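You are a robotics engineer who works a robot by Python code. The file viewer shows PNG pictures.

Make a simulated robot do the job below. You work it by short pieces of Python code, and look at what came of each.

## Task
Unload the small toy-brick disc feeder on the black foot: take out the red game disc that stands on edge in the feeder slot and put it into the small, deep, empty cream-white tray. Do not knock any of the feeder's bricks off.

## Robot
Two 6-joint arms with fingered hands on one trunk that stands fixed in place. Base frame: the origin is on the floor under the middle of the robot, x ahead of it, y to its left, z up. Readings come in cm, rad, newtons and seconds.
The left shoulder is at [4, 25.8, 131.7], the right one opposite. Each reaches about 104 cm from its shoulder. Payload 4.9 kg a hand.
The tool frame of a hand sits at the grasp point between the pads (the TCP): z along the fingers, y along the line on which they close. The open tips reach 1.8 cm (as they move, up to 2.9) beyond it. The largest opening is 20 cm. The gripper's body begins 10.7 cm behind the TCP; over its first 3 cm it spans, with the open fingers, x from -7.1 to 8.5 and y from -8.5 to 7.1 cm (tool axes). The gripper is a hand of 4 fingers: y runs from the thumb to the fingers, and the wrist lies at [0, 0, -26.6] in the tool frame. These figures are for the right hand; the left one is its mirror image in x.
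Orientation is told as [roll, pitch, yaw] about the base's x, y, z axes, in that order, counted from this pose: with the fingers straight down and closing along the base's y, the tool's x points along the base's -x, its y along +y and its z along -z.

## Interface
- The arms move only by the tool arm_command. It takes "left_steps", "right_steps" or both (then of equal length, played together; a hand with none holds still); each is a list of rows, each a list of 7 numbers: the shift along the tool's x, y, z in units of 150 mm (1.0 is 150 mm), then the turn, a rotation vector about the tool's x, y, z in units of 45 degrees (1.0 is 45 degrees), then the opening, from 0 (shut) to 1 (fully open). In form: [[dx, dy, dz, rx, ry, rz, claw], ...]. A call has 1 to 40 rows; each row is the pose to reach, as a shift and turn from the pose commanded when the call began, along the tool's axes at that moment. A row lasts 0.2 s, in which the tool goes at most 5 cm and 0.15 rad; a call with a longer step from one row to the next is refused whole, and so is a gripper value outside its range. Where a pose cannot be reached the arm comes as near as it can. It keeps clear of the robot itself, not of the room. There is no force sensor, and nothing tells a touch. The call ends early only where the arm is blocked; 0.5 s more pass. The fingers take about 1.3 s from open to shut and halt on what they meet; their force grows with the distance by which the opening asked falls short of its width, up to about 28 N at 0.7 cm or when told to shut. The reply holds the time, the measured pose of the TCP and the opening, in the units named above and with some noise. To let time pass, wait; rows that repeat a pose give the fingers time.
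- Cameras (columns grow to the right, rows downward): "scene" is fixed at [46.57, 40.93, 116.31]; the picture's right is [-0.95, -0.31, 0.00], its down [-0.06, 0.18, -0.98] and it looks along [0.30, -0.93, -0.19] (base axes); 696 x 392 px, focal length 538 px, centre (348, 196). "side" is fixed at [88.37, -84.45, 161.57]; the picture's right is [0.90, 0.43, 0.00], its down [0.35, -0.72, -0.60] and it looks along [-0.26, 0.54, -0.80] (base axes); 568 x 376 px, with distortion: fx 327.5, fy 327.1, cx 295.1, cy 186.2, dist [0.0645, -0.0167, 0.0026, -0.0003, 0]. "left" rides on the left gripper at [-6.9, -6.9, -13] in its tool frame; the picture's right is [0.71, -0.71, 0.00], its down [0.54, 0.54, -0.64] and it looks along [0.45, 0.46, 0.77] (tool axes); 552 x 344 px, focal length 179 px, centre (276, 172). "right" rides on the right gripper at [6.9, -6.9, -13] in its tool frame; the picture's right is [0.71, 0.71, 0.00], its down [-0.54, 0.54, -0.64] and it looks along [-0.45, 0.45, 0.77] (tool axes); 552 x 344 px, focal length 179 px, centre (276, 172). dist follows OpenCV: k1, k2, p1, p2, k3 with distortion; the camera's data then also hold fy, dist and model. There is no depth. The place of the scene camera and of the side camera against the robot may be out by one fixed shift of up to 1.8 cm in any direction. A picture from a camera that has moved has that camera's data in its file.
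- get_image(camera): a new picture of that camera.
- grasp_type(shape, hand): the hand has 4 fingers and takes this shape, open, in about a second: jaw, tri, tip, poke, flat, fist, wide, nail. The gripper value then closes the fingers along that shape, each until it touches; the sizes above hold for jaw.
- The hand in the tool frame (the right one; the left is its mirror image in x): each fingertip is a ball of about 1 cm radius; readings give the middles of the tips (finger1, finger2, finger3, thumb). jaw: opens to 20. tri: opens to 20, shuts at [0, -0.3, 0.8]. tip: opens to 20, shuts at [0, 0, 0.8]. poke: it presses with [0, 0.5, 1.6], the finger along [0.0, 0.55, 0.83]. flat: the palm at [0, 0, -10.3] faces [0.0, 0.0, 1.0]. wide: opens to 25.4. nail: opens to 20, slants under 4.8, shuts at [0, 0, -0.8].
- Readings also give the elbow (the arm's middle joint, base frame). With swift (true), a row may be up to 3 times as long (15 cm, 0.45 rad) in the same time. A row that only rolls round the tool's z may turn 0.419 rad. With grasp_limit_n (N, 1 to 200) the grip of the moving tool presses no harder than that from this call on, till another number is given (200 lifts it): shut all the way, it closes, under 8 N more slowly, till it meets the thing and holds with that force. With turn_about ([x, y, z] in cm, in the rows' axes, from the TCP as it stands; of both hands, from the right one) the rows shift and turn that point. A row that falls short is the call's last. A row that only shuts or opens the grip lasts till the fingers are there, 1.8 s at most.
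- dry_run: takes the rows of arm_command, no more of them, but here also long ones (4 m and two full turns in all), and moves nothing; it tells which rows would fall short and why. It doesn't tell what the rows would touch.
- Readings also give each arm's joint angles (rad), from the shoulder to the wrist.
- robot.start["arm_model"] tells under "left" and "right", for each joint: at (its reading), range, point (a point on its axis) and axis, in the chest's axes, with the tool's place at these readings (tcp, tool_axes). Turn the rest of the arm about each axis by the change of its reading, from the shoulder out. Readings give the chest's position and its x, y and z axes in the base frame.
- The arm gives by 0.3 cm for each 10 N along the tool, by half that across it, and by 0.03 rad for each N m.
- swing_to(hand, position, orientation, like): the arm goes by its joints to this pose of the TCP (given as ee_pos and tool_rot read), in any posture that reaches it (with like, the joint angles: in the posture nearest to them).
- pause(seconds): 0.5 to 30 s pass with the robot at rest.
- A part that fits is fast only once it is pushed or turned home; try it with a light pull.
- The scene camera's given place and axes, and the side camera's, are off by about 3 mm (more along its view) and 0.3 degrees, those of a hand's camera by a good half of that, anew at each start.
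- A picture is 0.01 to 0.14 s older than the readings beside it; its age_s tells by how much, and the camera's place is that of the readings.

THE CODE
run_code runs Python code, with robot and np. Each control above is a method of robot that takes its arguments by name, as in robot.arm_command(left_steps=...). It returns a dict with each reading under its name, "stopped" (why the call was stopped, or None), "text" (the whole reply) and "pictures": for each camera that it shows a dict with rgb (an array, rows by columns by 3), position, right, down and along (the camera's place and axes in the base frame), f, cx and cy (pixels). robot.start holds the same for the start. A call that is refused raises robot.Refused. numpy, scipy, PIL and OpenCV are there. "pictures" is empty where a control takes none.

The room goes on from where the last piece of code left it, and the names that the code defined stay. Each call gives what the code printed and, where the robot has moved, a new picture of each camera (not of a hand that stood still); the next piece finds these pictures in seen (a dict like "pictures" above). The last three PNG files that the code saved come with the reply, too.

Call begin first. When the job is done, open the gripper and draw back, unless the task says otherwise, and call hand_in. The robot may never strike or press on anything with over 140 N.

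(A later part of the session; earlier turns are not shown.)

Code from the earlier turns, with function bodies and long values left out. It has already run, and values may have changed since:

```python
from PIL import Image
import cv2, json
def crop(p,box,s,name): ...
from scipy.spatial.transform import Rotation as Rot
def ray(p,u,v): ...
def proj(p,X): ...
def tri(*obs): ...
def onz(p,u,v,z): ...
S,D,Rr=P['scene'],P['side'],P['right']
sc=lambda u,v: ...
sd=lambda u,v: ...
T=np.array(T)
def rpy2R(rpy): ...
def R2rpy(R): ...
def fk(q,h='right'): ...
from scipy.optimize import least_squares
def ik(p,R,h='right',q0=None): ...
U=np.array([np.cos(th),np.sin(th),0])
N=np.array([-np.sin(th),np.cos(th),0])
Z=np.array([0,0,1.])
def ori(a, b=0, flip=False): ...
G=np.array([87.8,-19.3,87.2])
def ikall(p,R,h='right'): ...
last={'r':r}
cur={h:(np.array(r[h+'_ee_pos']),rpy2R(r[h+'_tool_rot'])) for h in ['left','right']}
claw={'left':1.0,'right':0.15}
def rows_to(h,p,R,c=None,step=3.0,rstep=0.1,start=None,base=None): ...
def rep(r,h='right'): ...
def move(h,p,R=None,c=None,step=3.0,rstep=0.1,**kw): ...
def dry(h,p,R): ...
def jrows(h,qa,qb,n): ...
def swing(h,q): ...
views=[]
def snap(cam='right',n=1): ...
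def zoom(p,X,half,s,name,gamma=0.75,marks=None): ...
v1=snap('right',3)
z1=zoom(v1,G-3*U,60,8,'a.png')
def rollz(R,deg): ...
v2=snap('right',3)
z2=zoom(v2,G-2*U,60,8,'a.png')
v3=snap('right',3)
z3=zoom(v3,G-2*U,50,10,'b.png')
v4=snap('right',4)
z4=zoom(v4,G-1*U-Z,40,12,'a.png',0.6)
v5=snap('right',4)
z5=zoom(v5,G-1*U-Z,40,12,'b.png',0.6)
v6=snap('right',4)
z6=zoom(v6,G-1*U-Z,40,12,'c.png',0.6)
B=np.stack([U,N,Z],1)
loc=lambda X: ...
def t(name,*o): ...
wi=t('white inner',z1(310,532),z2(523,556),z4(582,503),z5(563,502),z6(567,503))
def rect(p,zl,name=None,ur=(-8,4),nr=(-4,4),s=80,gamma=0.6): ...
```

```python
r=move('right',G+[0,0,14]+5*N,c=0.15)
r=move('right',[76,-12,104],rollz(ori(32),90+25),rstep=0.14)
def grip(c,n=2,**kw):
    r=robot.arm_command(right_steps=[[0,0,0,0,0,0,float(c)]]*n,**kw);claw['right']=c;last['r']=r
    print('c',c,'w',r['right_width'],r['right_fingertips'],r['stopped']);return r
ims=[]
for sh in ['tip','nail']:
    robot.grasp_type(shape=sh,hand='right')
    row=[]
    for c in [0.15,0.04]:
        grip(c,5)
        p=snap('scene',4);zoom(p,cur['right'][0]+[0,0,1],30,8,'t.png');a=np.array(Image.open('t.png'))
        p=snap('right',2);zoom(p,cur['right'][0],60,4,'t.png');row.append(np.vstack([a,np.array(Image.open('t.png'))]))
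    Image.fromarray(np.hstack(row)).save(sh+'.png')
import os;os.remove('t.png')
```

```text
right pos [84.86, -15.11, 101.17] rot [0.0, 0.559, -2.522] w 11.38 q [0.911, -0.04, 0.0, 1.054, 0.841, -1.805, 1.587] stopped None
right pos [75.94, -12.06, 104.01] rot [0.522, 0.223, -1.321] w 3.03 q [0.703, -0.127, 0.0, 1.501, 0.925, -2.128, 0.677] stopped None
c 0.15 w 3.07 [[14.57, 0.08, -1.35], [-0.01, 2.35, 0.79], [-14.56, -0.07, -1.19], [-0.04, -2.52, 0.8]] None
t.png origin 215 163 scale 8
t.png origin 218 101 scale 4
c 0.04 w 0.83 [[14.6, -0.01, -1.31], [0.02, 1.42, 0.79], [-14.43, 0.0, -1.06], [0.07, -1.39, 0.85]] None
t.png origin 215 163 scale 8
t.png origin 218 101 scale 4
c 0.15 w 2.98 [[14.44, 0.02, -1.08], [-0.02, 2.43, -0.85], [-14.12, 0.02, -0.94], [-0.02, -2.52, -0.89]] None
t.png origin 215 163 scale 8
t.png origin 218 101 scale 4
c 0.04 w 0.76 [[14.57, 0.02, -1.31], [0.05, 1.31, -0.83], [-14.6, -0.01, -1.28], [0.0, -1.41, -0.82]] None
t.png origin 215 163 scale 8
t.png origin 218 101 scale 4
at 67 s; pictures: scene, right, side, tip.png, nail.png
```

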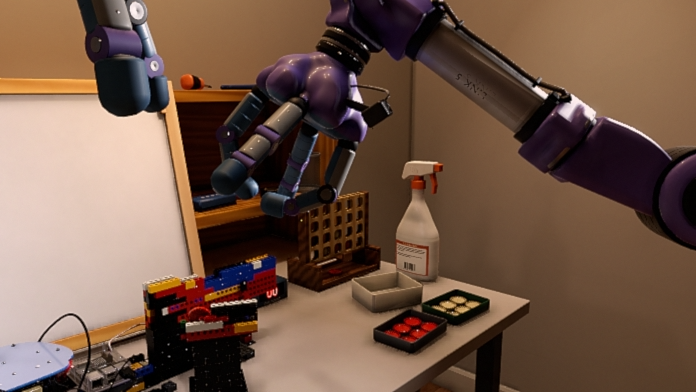

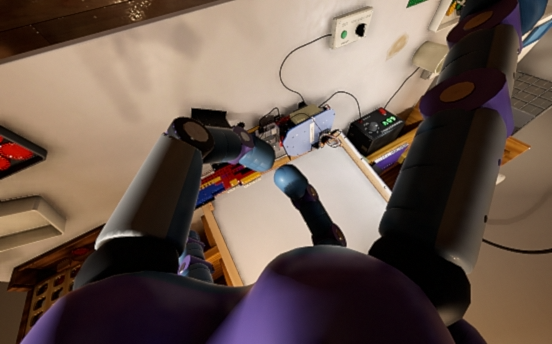

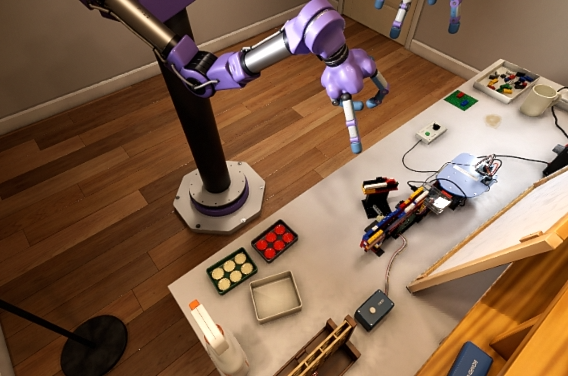

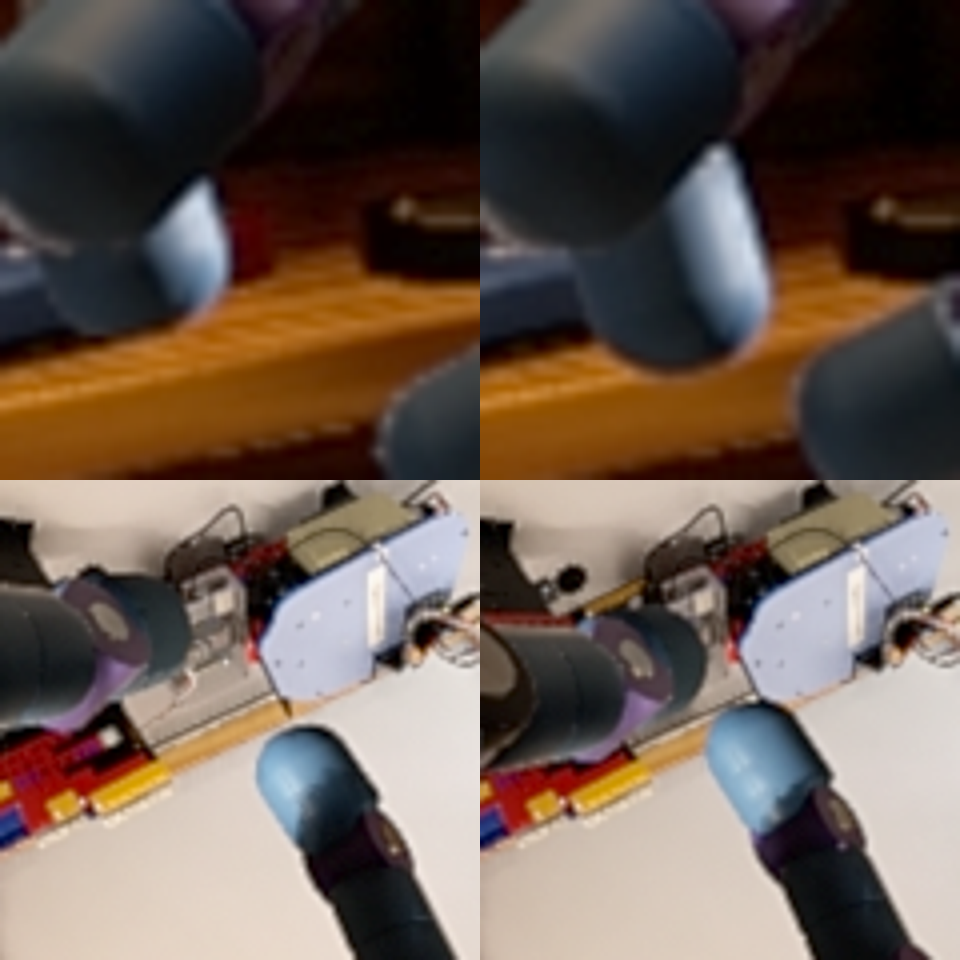

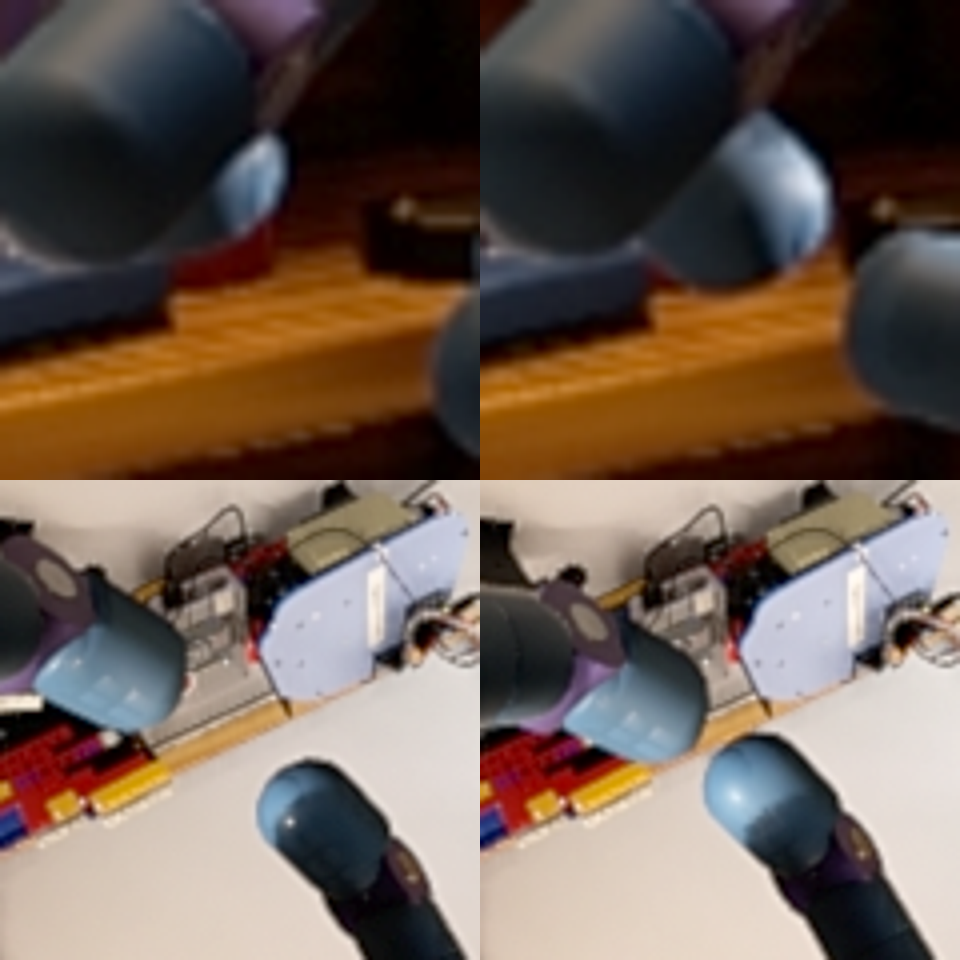

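```python
q=np.array(last['r']['right_joint angles'])
def prof(u,v,dist,off):
    o,d=ray(S,u,v);p=o+d*dist
    x=-d;z=np.array([0.55,0.15,-0.82]);z-=x*(z@x);z/=np.linalg.norm(z)
    return p,rollz(np.stack([x,np.cross(z,x),z],1),off)
for u,v in [(320,350),(300,340),(130,230),(560,200)]:
    for dist in [45,50,55,60]:
        p,R=prof(u,v,dist,15);qq,e=ik(p,R,'right',q);print(u,v,dist,p,R[:,2],qq,round(e,2))
```

```text
320 350 45 [61.14  3.56 95.9 ] [ 0.46  0.56 -0.69] [ 0.2  -0.4   0.    1.85  0.87 -1.89  0.69] 2.79
320 350 50 [62.76 -0.59 93.63] [ 0.46  0.56 -0.69] [ 0.18 -0.36  0.    1.85  0.83 -1.82  0.66] 0.0
320 350 55 [64.37 -4.74 91.37] [ 0.46  0.56 -0.69] [ 0.21 -0.2   0.    1.79  0.95 -1.76  0.66] 0.0
320 350 60 [65.99 -8.89 89.1 ] [ 0.46  0.56 -0.69] [ 0.23 -0.06  0.    1.71  1.05 -1.68  0.62] 0.0
300 340 45 [62.75  3.83 96.64] [ 0.44  0.56 -0.7 ] [ 0.26 -0.4   0.    1.8   0.87 -1.91  0.68] 2.23
300 340 50 [64.55 -0.29 94.46] [ 0.44  0.56 -0.7 ] [ 0.25 -0.34  0.    1.79  0.86 -1.85  0.66] 0.0
300 340 55 [66.34 -4.42 92.27] [ 0.44  0.56 -0.7 ] [ 0.28 -0.19  0.    1.72  0.97 -1.78  0.65] 0.0
300 340 60 [68.14 -8.54 90.09] [ 0.44  0.56 -0.7 ] [ 0.31 -0.06  0.    1.64  1.06 -1.71  0.6 ] 0.0
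130 230 45 [ 75.13   7.79 105.75] [ 0.31  0.52 -0.8 ] [ 0.81 -0.39  0.    1.26  0.86 -2.01  0.57] 0.0
130 230 50 [ 78.3    4.11 104.58] [ 0.31  0.52 -0.8 ] [ 0.87 -0.29  0.    1.14  0.92 -1.94  0.51] 0.0
130 230 55 [ 81.47   0.43 103.4 ] [ 0.31  0.52 -0.8 ] [ 0.94 -0.2   0.    1.    0.96 -1.85  0.42] 0.0
130 230 60 [ 84.64  -3.25 102.23] [ 0.31  0.52 -0.8 ] [ 1.04 -0.13  0.    0.8   0.98 -1.74  0.29] 0.0
560 200 45 [ 43.64  -3.2  107.98] [ 0.55  0.12 -0.83] [ 0.07 -0.4   0.    2.51  1.35 -2.86  1.55] 13.17
560 200 50 [ 43.31  -8.1  107.06] [ 0.55  0.12 -0.83] [ 0.07 -0.4   0.    2.51  1.26 -2.86  1.51] 9.74
560 200 55 [ 42.99 -13.   106.13] [ 0.55  0.12 -0.83] [ 0.07 -0.4   0.    2.51  1.16 -2.86  1.47] 6.69
560 200 60 [ 42.66 -17.9  105.21] [ 0.55  0.12 -0.83] [ 0.07 -0.4   0.    2.51  1.06 -2.86  1.42] 4.73
at 67 s; pictures: none, as the robot has not moved
```

```python
p,R=prof(300,340,52,14)
r=move('right',p+[0,0,6],R);r=move('right',p,R)
prof_im={}
out=[]
for sh in ['nail','tip']:
    if sh!='nail': robot.grasp_type(shape=sh,hand='right')
    rr=grip(0.06,5)
    pp=snap('scene',6);prof_im[sh]=(pp,rr)
    tips=np.array(rr['right_ee_pos'])+np.array(rr['right_fingertips'])[[1,3]]@rpy2R(rr['right_tool_rot']).T
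    zoom(pp,cur['right'][0]+[0,0,1],50,10,sh+'.png',0.55,marks=tips)
```

```text
!! off target [ 4.13 -3.86  1.73] time: 68.7
left_ee_pos: [78.64, 15.45, 116.58]
left_tool_rot: [0.02, 0.011, -0.22]
left_width: 19.98
left_shape: jaw
left_fingertips: [[-11.02, 0.04, 0.8], [-0.08, 10.97, 0.81], [10.92, 0.04, 0.81], [0.03, -10.97, 0.83]]
left_joint angles: [1.468, -0.148, 0.0, 0.485, 1.007, -2.578, 2.531]
left_elbow: [40.88, 20.12, 131.23]
right_ee_pos: [69.39, -5.8, 101.31]
right_tool_rot: [0.542, 0.454, -1.369]
right_width: 0.83
right_shape: nail
right_fingertips: [[14.57, 0.02, -1.31], [0.0, 1.44, -0.81], [-14.6, -0.01, -1.28], [0.0, -1.41, -0.82]]
right_joint angles: [0.485, -0.218, 0.0, 1.717, 0.979, -2.082, 0.792]
right_elbow: [24.2, -17.77, 101.06]
right hand out of reach, approached as far as the arm can: row 4 (row 4: the arm would meet the robot's body; short by 0.9 cm and 0.017 rad)
right joints allow a turn about the tool's z of: [2.094, -3.665]
chest position: [-0.05, -0.06, 131.66]
chest axes: [[1.0, 0.0, -0.0001], [0.0, 1.0, 0.0002], [0.0001, -0.0002, 1.0]]
right pos [69.39, -5.8, 101.31] rot [0.542, 0.454, -1.369] w 0.83 q [0.485, -0.218, 0.0, 1.717, 0.979, -2.082, 0.792] stopped None
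!! off target [ 4.13 -3.85  7.73] time: 68.9
left_ee_pos: [78.64, 15.47, 116.59]
left_tool_rot: [0.02, 0.011, -0.22]
left_width: 19.98
left_shape: jaw
left_fingertips: [[-11.02, 0.04, 0.8], [-0.08, 10.97, 0.81], [10.92, 0.04, 0.81], [0.03, -10.97, 0.83]]
left_joint angles: [1.468, -0.148, 0.0, 0.485, 1.007, -2.578, 2.531]
left_elbow: [40.78, 20.38, 131.03]
right_ee_pos: [69.39, -5.79, 101.31]
right_tool_rot: [0.541, 0.452, -1.37]
right_width: 0.83
right_shape: nail
right_fingertips: [[14.57, 0.02, -1.31], [0.0, 1.44, -0.81], [-14.6, -0.01, -1.28], [0.0, -1.41, -0.82]]
right_joint angles: [0.485, -0.216, 0.0, 1.716, 0.983, -2.084, 0.792]
right_elbow: [23.81, -17.74, 100.98]
right hand out of reach, approached as far as the arm can: row 1 (row 1: the arm would meet the robot's body; short by 2.4 cm and 0.035 rad)
right joints allow a turn about the tool's z of: [2.094, -3.665]
chest position: [-0.05, -0.04, 131.66]
chest axes: [[1.0, 0.0, -0.0001], [0.0, 1.0, 0.0], [0.0001, 0.0, 1.0]]
right pos [69.39, -5.79, 101.31] rot [0.541, 0.452, -1.37] w 0.83 q [0.485, -0.216, 0.0, 1.716, 0.983, -2.084, 0.792] stopped None
c 0.06 w 1.2 [[14.57, 0.02, -1.31], [-0.07, 1.61, -0.73], [-14.6, -0.01, -1.28], [-0.03, -1.59, -0.83]] None
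nail.png origin 225 185 scale 10
c 0.06 w 1.04 [[14.57, 0.02, -1.31], [-0.05, 1.51, 0.79], [-14.17, 0.04, -0.86], [-0.06, -1.52, 0.82]] None
tip.png origin 225 185 scale 10
at 76 s; pictures: scene, right, side, nail.png, tip.png
```

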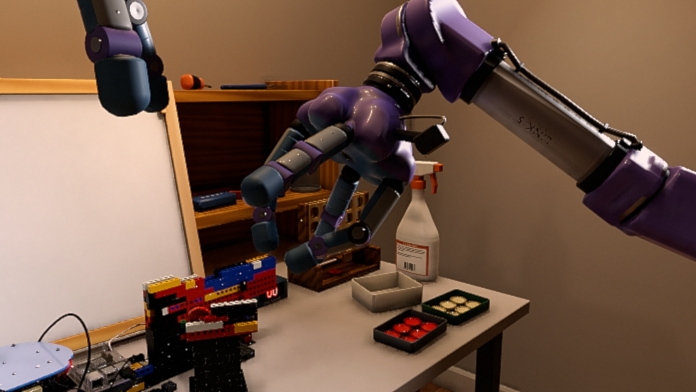

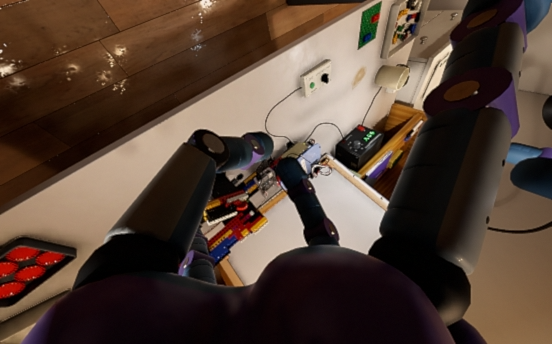

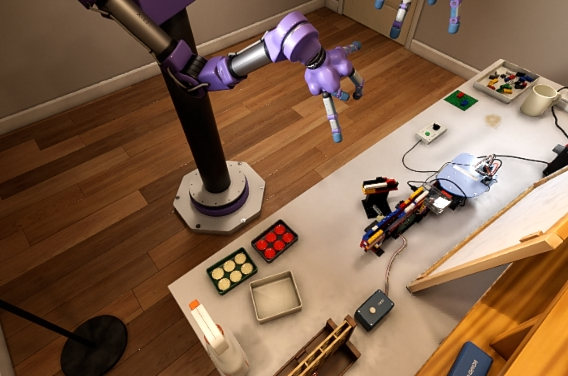

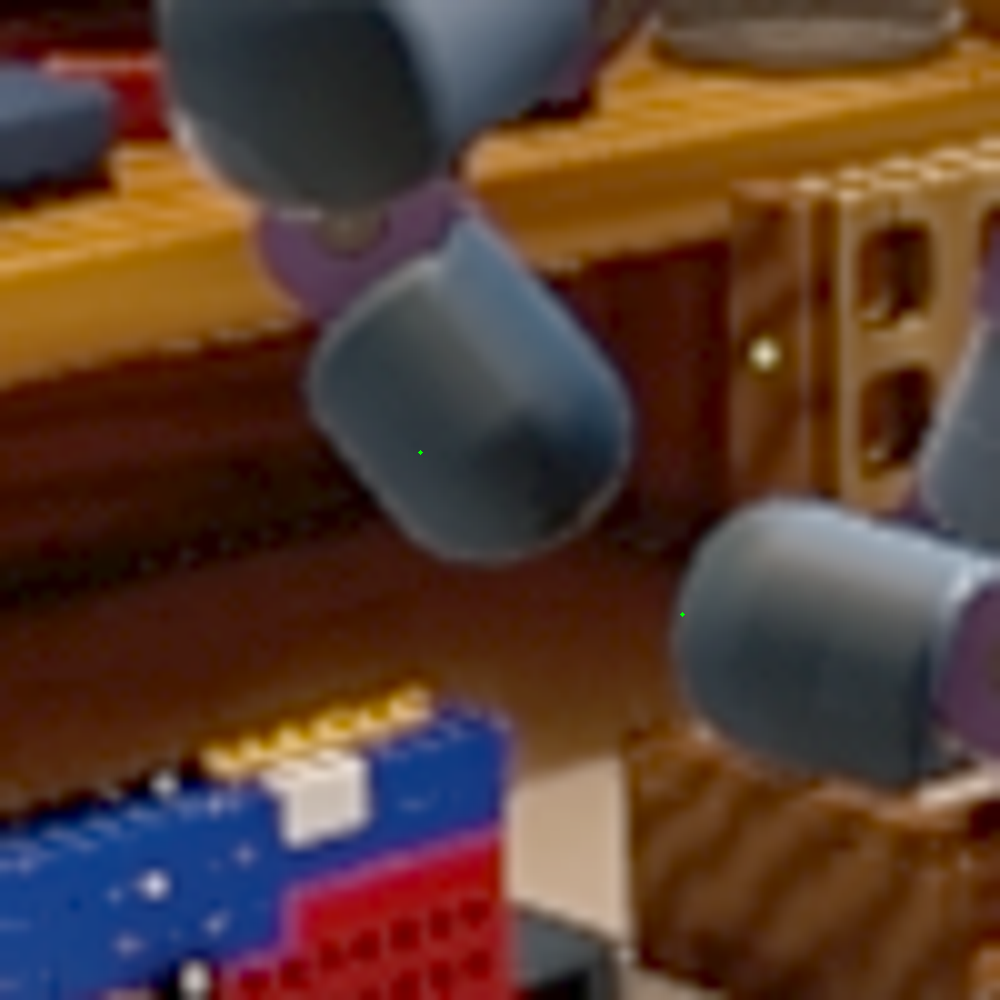

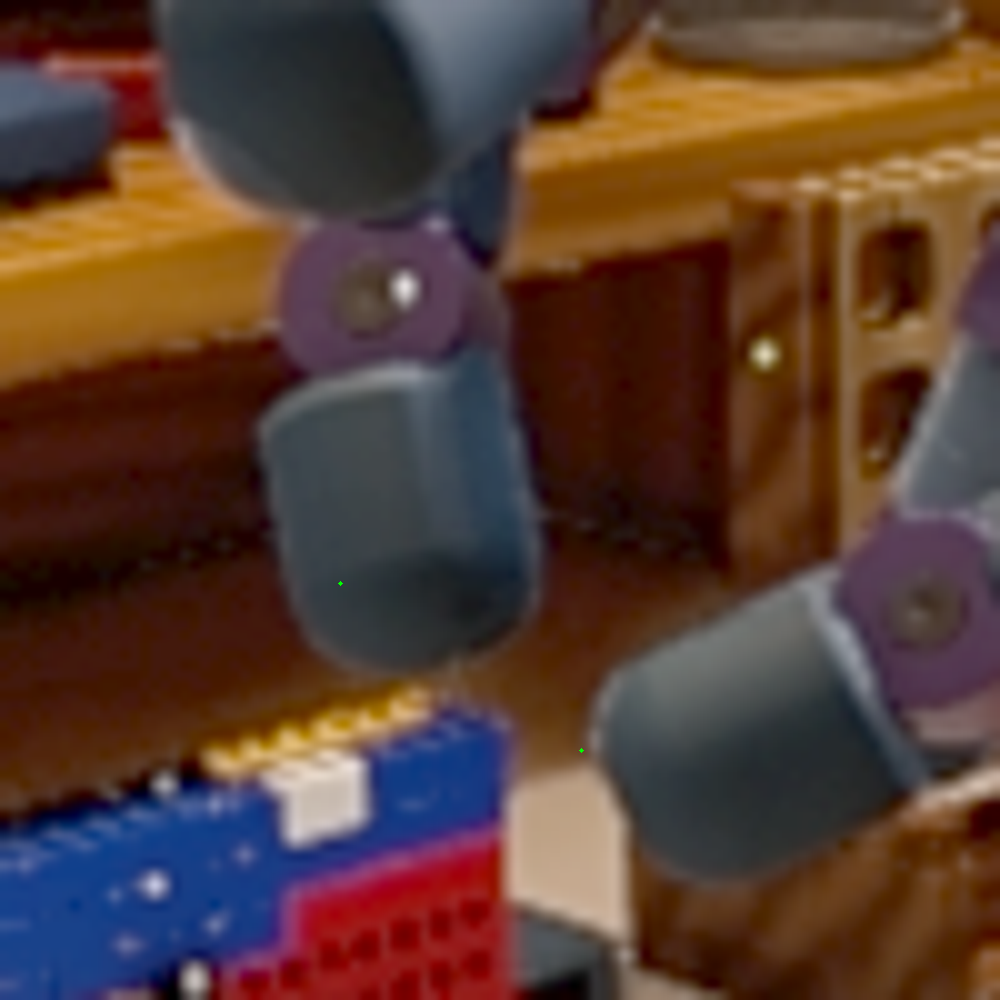

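```python
r=move('right',[76,-14,104],rollz(ori(32),90),rstep=0.12,c=0.5)
S0=snap('scene',10);D0=snap('side',10)
zs=zoom(S0,G-0.5*U-1.5*Z,28,18,'a.png',0.55)
r=move('right',G+[0,0,9]+2*U+3*N)
r=move('right',G+[0,0,4.5]+2.5*U+3*N,c=0.3)
v7=snap('right',4);z7=zoom(v7,G+0.5*U-Z,40,12,'b.png',0.6)
```

```text
right pos [76.14, -14.08, 104.03] rot [0.559, -0.001, -0.942] w 9.88 q [0.709, -0.077, 0.0, 1.496, 0.988, -2.143, 0.246] stopped None
a.png origin 176 287 scale 18
right pos [87.79, -15.9, 96.18] rot [0.561, 0.001, -0.945] w 9.89 q [0.976, -0.024, 0.0, 0.81, 0.773, -1.58, -0.147] stopped None
right pos [88.14, -15.61, 91.76] rot [0.563, -0.001, -0.945] w 6.25 q [0.983, -0.028, 0.0, 0.682, 0.724, -1.431, -0.239] stopped None
b.png origin 184 91 scale 12
at 80 s; pictures: scene, right, side, a.png, b.png
```

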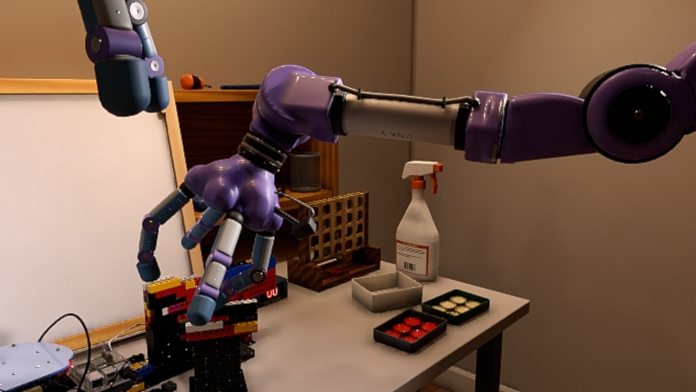

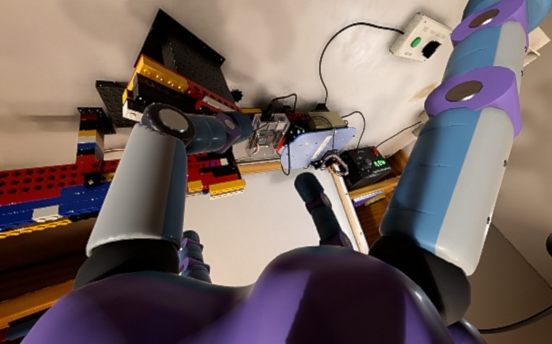

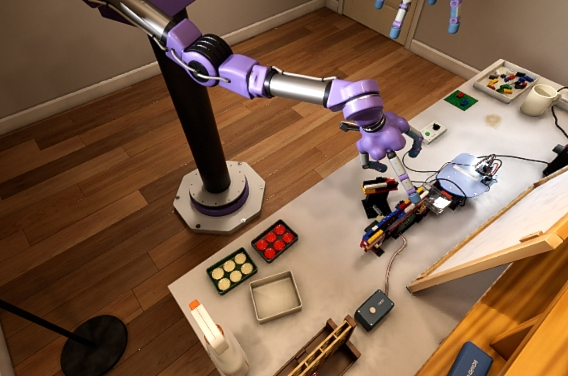

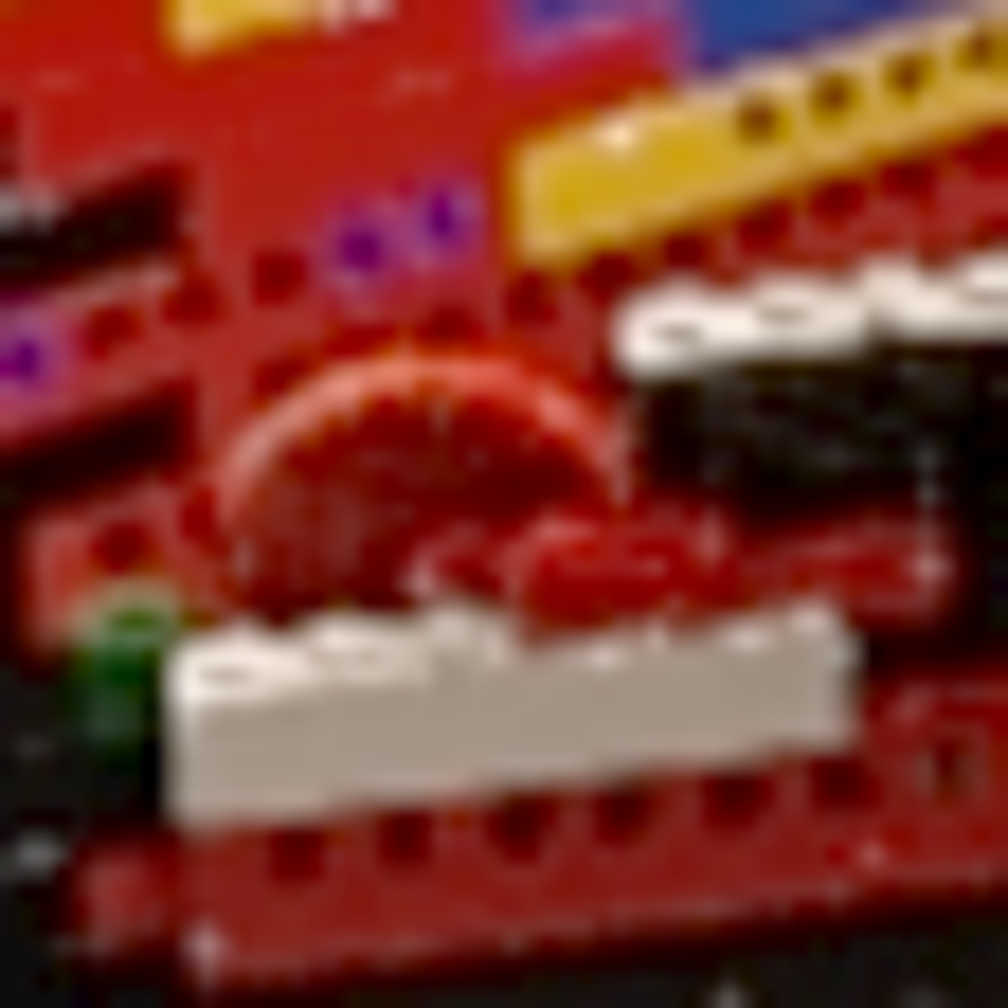

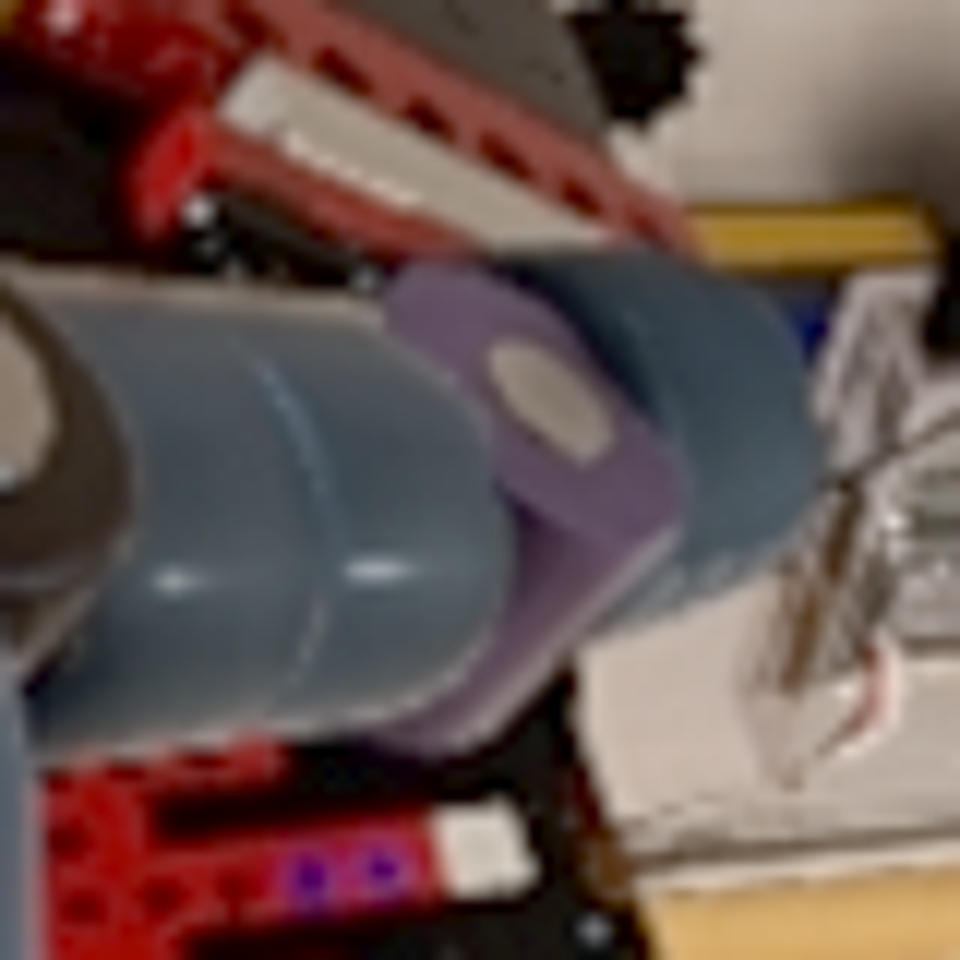

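```python
r=move('right',G+[0,0,7.5]+2.5*U+3.5*N,c=0.1)
grip(0.1,2)
v7=snap('right',4);z7=zoom(v7,G+0.5*U-Z,32,15,'a.png',0.55)
r=move('right',G+[0,0,12]+1*U)
r=move('right',G+[0,0,12]+1*U,ori(32),rstep=0.14)
r=move('right',G+[0,0,5]+1.5*U-2*N)
v8=snap('right',4);z8=zoom(v8,G+0.5*U-Z,32,15,'b.png',0.55)
r=move('right',G+[0,0,12]+1*U)
```

```text
right pos [87.74, -14.99, 94.67] rot [0.562, 0.0, -0.946] w 2.35 q [0.969, -0.037, 0.0, 0.784, 0.744, -1.532, -0.168] stopped None
c 0.1 w 1.91 [[14.35, 0.0, -0.97], [0.03, 1.8, 0.71], [-14.61, -0.02, -1.24], [0.05, -1.86, 0.79]] None
a.png origin 182 82 scale 15
right pos [88.65, -18.87, 99.39] rot [0.562, 0.002, -0.946] w 1.98 q [1.037, 0.019, 0.0, 0.773, 0.826, -1.62, -0.152] stopped None
right pos [88.7, -18.77, 99.22] rot [0.0, -0.557, 0.627] w 1.98 q [1.038, 0.017, 0.0, 0.77, 0.824, -1.618, -1.724] stopped None
right pos [90.26, -20.06, 92.24] rot [0.001, -0.56, 0.626] w 1.98 q [1.136, 0.035, 0.0, 0.412, 0.756, -1.319, -1.951] stopped None
b.png origin 286 94 scale 15
right pos [88.52, -18.65, 99.28] rot [-0.008, -0.562, 0.625] w 1.98 q [1.026, 0.016, 0.0, 0.792, 0.815, -1.62, -1.716] stopped None
at 88 s; pictures: scene, right, side, a.png, b.png
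```

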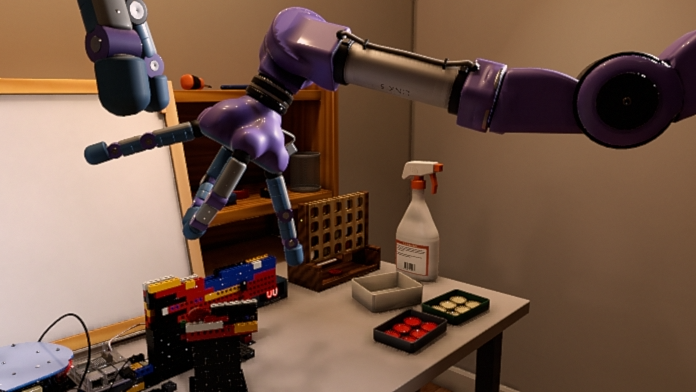

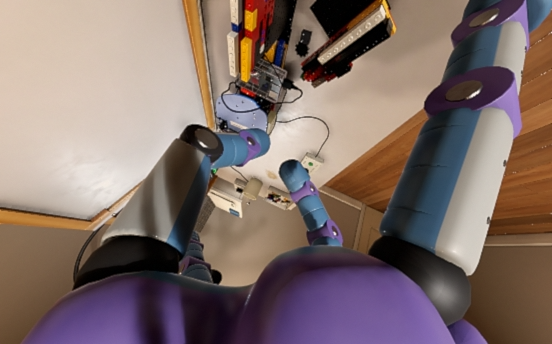

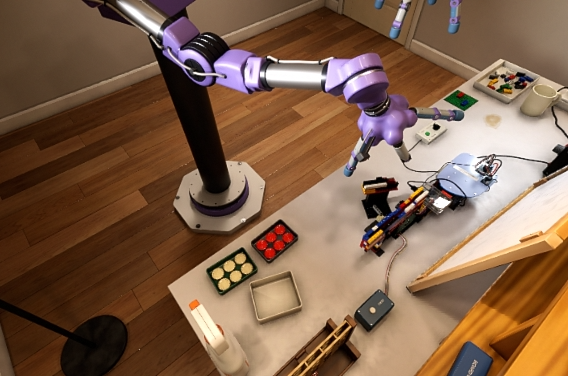

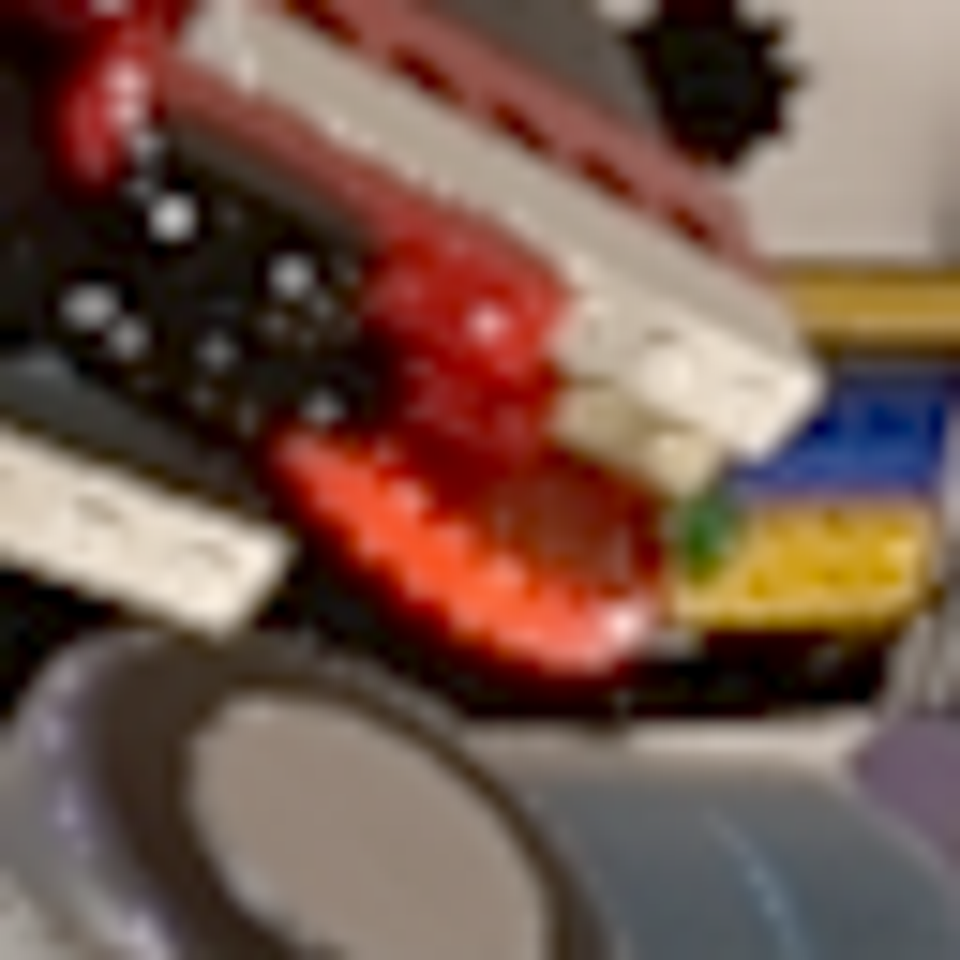

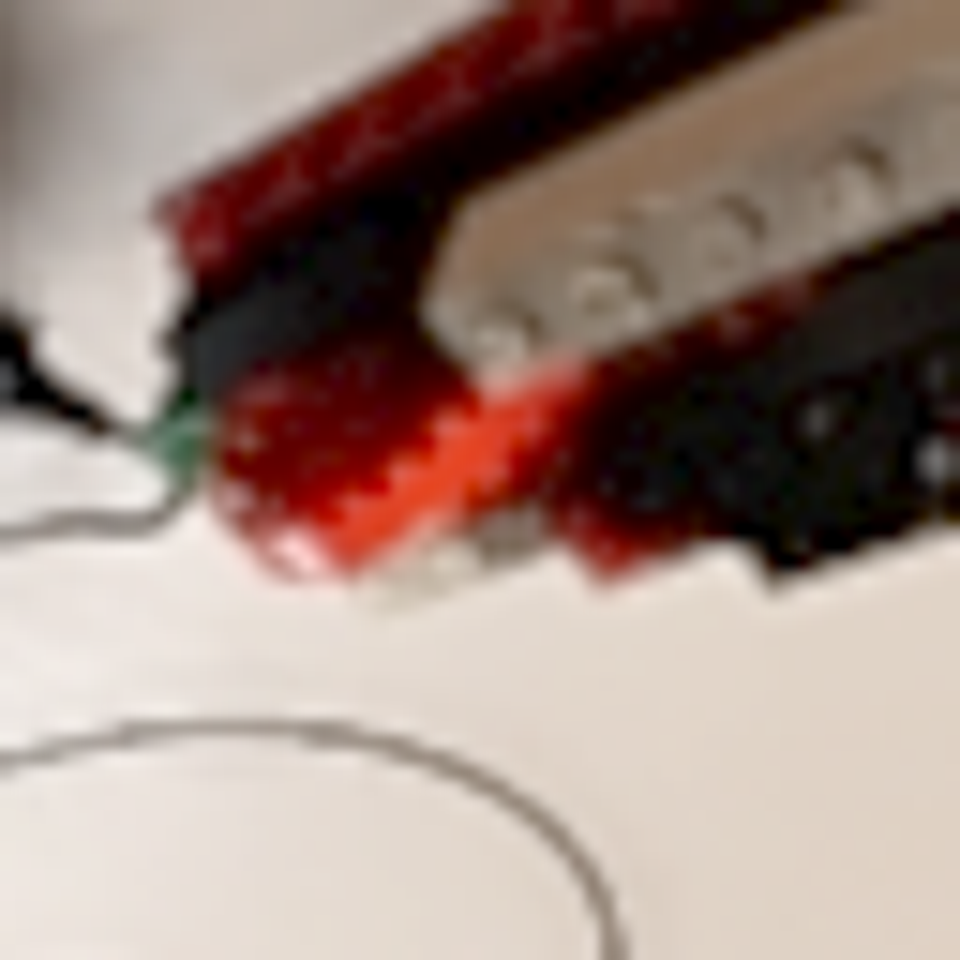

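```python
obs={'wi':[z1(310,532),z2(523,556),z4(582,503),z5(563,502),z6(567,503),z7(295,545),z8(485,395),zs(630,345)],
'wo':[z1(268,487),z2(483,607),z4(637,548),z5(627,550),z6(622,545),z7(218,637),z8(418,318)],
'gc':[z1(262,695),z2(785,470),z6(548,72),z7(830,385),z8(378,612),zs(188,712)],
'green':[z4(722,160),z5(748,160),z6(690,150),z7(710,535),z8(175,445),z2(715,550),z1(165,605),zs(125,640)],
'g2':[z2(488,262),z7(180,50),z6(272,452),zs(855,650)],
'rc':[z4(435,262),z6(420,280),z7(570,305),z8(605,585),z1(362,655),zs(520,590)]}
names=list(obs)
def corr(p,x):
    p=dict(p)
    if p['f']>500: p['position']=p['position']+x[6:9];return p
    if p['f']>300: p['position']=p['position']+x[6:9];return p
    C=np.stack([p['right'],p['down'],p['along']],1)
    p['position']=p['position']+C@x[:3];C=C@Rot.from_rotvec(x[3:6]).as_matrix()
    p['right'],p['down'],p['along']=C.T;return p
def res(x):
    o=[x[:3]/0.17,x[3:6]/0.003,x[6:9]/1.0]
    for i,n in enumerate(names):
        for p,u,v in obs[n]:
            o.append((proj(corr(p,x),x[9+3*i:12+3*i])[0]-[u,v])/0.7)
    return np.concatenate(o)
x0=np.r_[np.zeros(9),np.concatenate([tri(*obs[n][:-1])[0] for n in names])]
s=least_squares(res,x0,loss='soft_l1');XC=s.x
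print(XC[:3],XC[3:6]*57.3,XC[6:9],'rms',np.sqrt(np.mean(s.fun[9:]**2))*0.7)
for i,n in enumerate(names): print(n,loc(XC[9+3*i:12+3*i]))
def W(u,n,z): return G+u*U+n*N+z*Z
def discpts(u,n,z,rad=1.6,t=0.65):
    a=np.radians(np.arange(-10,191,10))
    return np.array([W(u+rad*np.cos(k),n+sg*t/2,z+rad*np.sin(k)) for sg in (-1,1) for k in a])
def overlay(pts,vs,name):
    o=[]
    for v in vs:
        zoom(corr(v,XC),W(1,0,-1.2),22,10,'t.png',0.55,marks=pts);o.append(np.array(Image.open('t.png')))
    os.remove('t.png')
    Image.fromarray(np.vstack([np.hstack(o[:3]),np.hstack(o[3:])])).save(name)
overlay(discpts(1.05,-0.28,-1.8),[S0,v5,v6,v7,v8,v4],'a.png')
```

```text
[ 0.08 -0.04 -0.04] [0.1  0.05 0.04] [0.59 1.03 0.24] rms 0.5602328020471277
wi [-0.52 -0.75 -0.53]
wo [-0.55 -1.56 -0.45]
gc [ 3.    1.63 -2.  ]
green [ 3.44 -0.4  -2.32]
g2 [-2.01  1.37 -2.45]
rc [ 0.51  1.61 -1.4 ]
t.png origin 179 292 scale 10
t.png origin 204 97 scale 10
t.png origin 274 150 scale 10
t.png origin 194 93 scale 10
t.png origin 291 104 scale 10
t.png origin 238 123 scale 10
at 88 s; pictures: a.png
```

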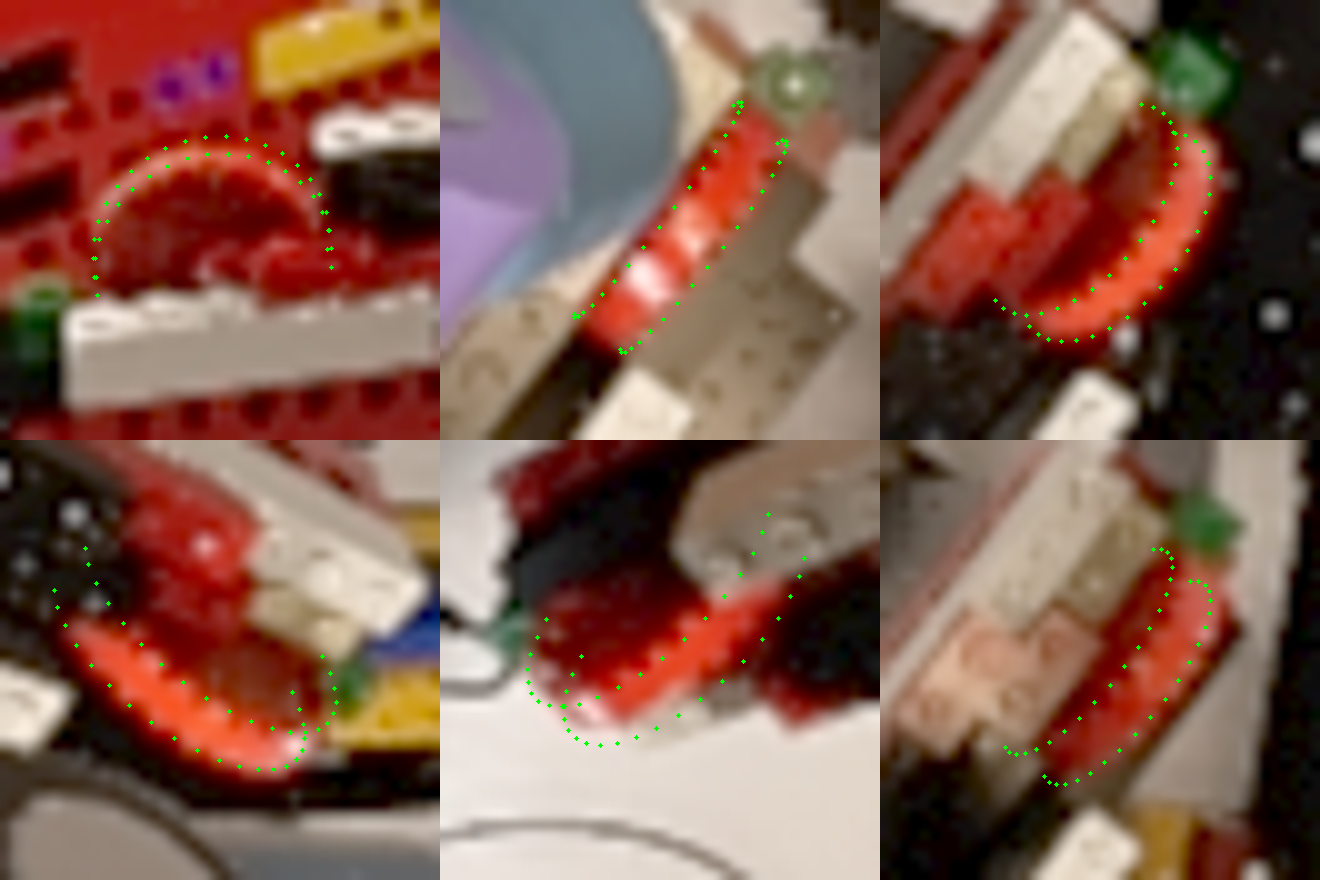

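```python
def seg(a,b,n=8): return [W(*(np.array(a)+(np.array(b)-np.array(a))*k/n)) for k in range(n+1)]
pts=list(discpts(1.1,-0.38,-2.0,1.57,0.62))
pts+=seg((3,1.63,-2.0),(-1.8,1.63,-2.0),12)+seg((3,1.63,-2.96),(-1.8,1.63,-2.96),12)
pts+=seg((0.55,1.6,-1.45),(0.55,.8,-1.45),3)+seg((0.55,.8,-1.45),(1.35,.8,-1.45),3)+seg((1.35,0,-1.45),(1.35,.8,-1.45),3)
pts+=seg((2.65,-1.55,-2.4),(-0.55,-1.55,-2.4),8)
overlay(np.array(pts),[S0,v5,v6,v7,v8,v4],'a.png')
```

```text
t.png origin 179 292 scale 10
t.png origin 204 97 scale 10
t.png origin 274 150 scale 10
t.png origin 194 93 scale 10
t.png origin 291 104 scale 10
t.png origin 238 123 scale 10
at 88 s; pictures: a.png
```

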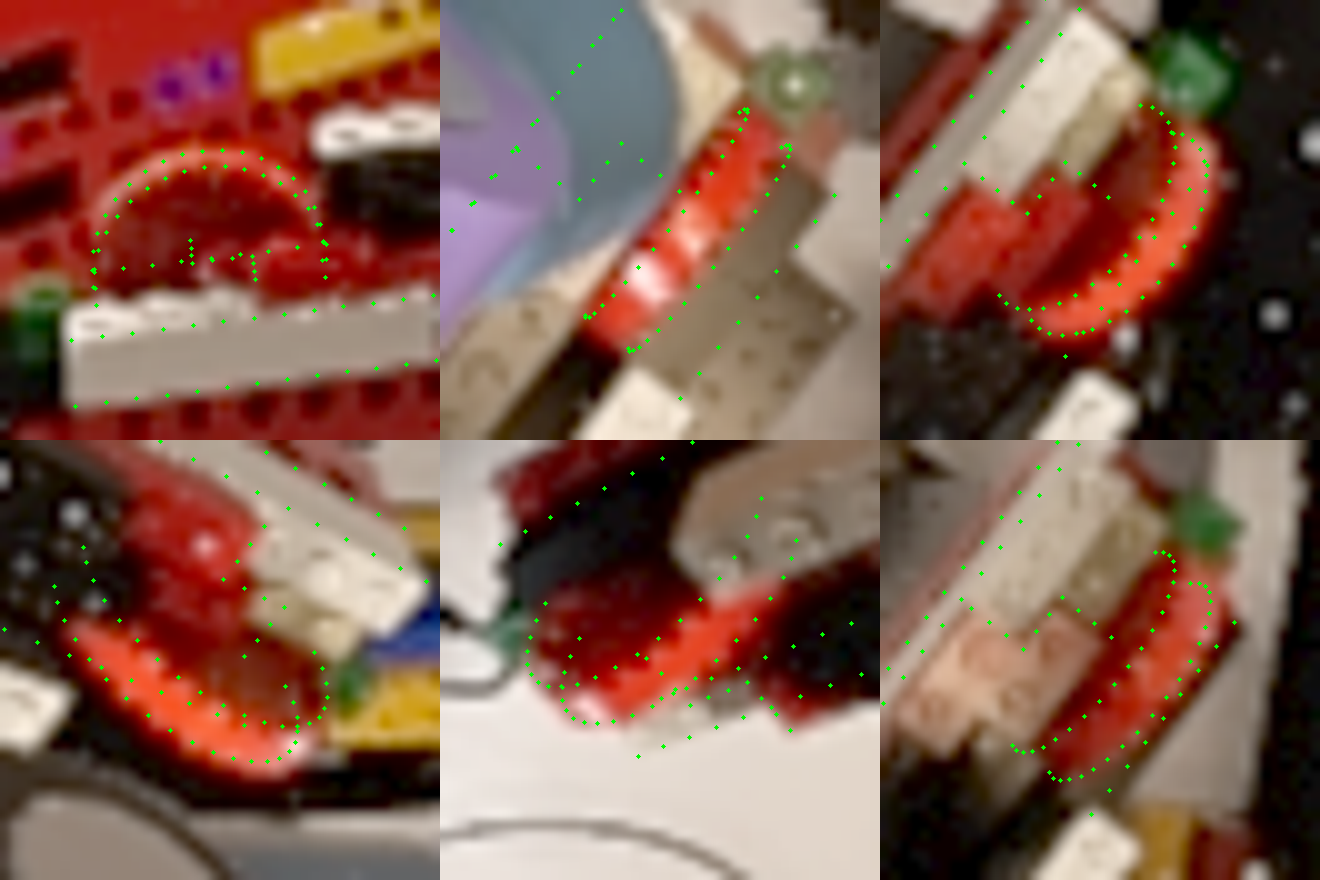

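```python
def tipsW(rr): return np.array(rr['right_ee_pos'])+np.array(rr['right_fingertips'])@rpy2R(rr['right_tool_rot']).T
def ball(p,c,rad=1.0,n=36):
    d=c-p['position'];d/=np.linalg.norm(d);a=np.cross(d,[0,0.3,1]);a/=np.linalg.norm(a);b=np.cross(d,a)
    return [c+rad*(np.cos(k)*a+np.sin(k)*b) for k in np.linspace(0,2*np.pi,n,endpoint=False)]
pp,rr=prof_im['tip'];pc=corr(pp,XC);tp=tipsW(rr)
zoom(pc,(tp[1]+tp[3])/2,40,12,'a.png',0.55,marks=np.array(ball(pc,tp[1])+ball(pc,tp[3])))
rr=grip(0.1,3);pp=snap('right',3);pc=corr(pp,XC);tp=tipsW(rr)
zoom(pc,(tp[1]+tp[3])/2,50,10,'b.png',0.55,marks=np.array(ball(pc,tp[1])+ball(pc,tp[3])))
# surroundings of the tray
sh=XC[6:9]
print('tray',T.mean(0)+sh)
crop(S0,(280,150,480,330),5,'c.png')
```

```text
a.png origin 241 212 scale 12
c 0.1 w 1.98 [[14.65, -0.01, -1.29], [-0.04, 1.91, 0.88], [-14.61, -0.02, -1.24], [-0.03, -1.96, 0.76]] None
b.png origin 225 108 scale 10
tray [ 72.   -59.61  78.2 ]
at 88 s; pictures: scene, side, a.png, b.png, c.png
```

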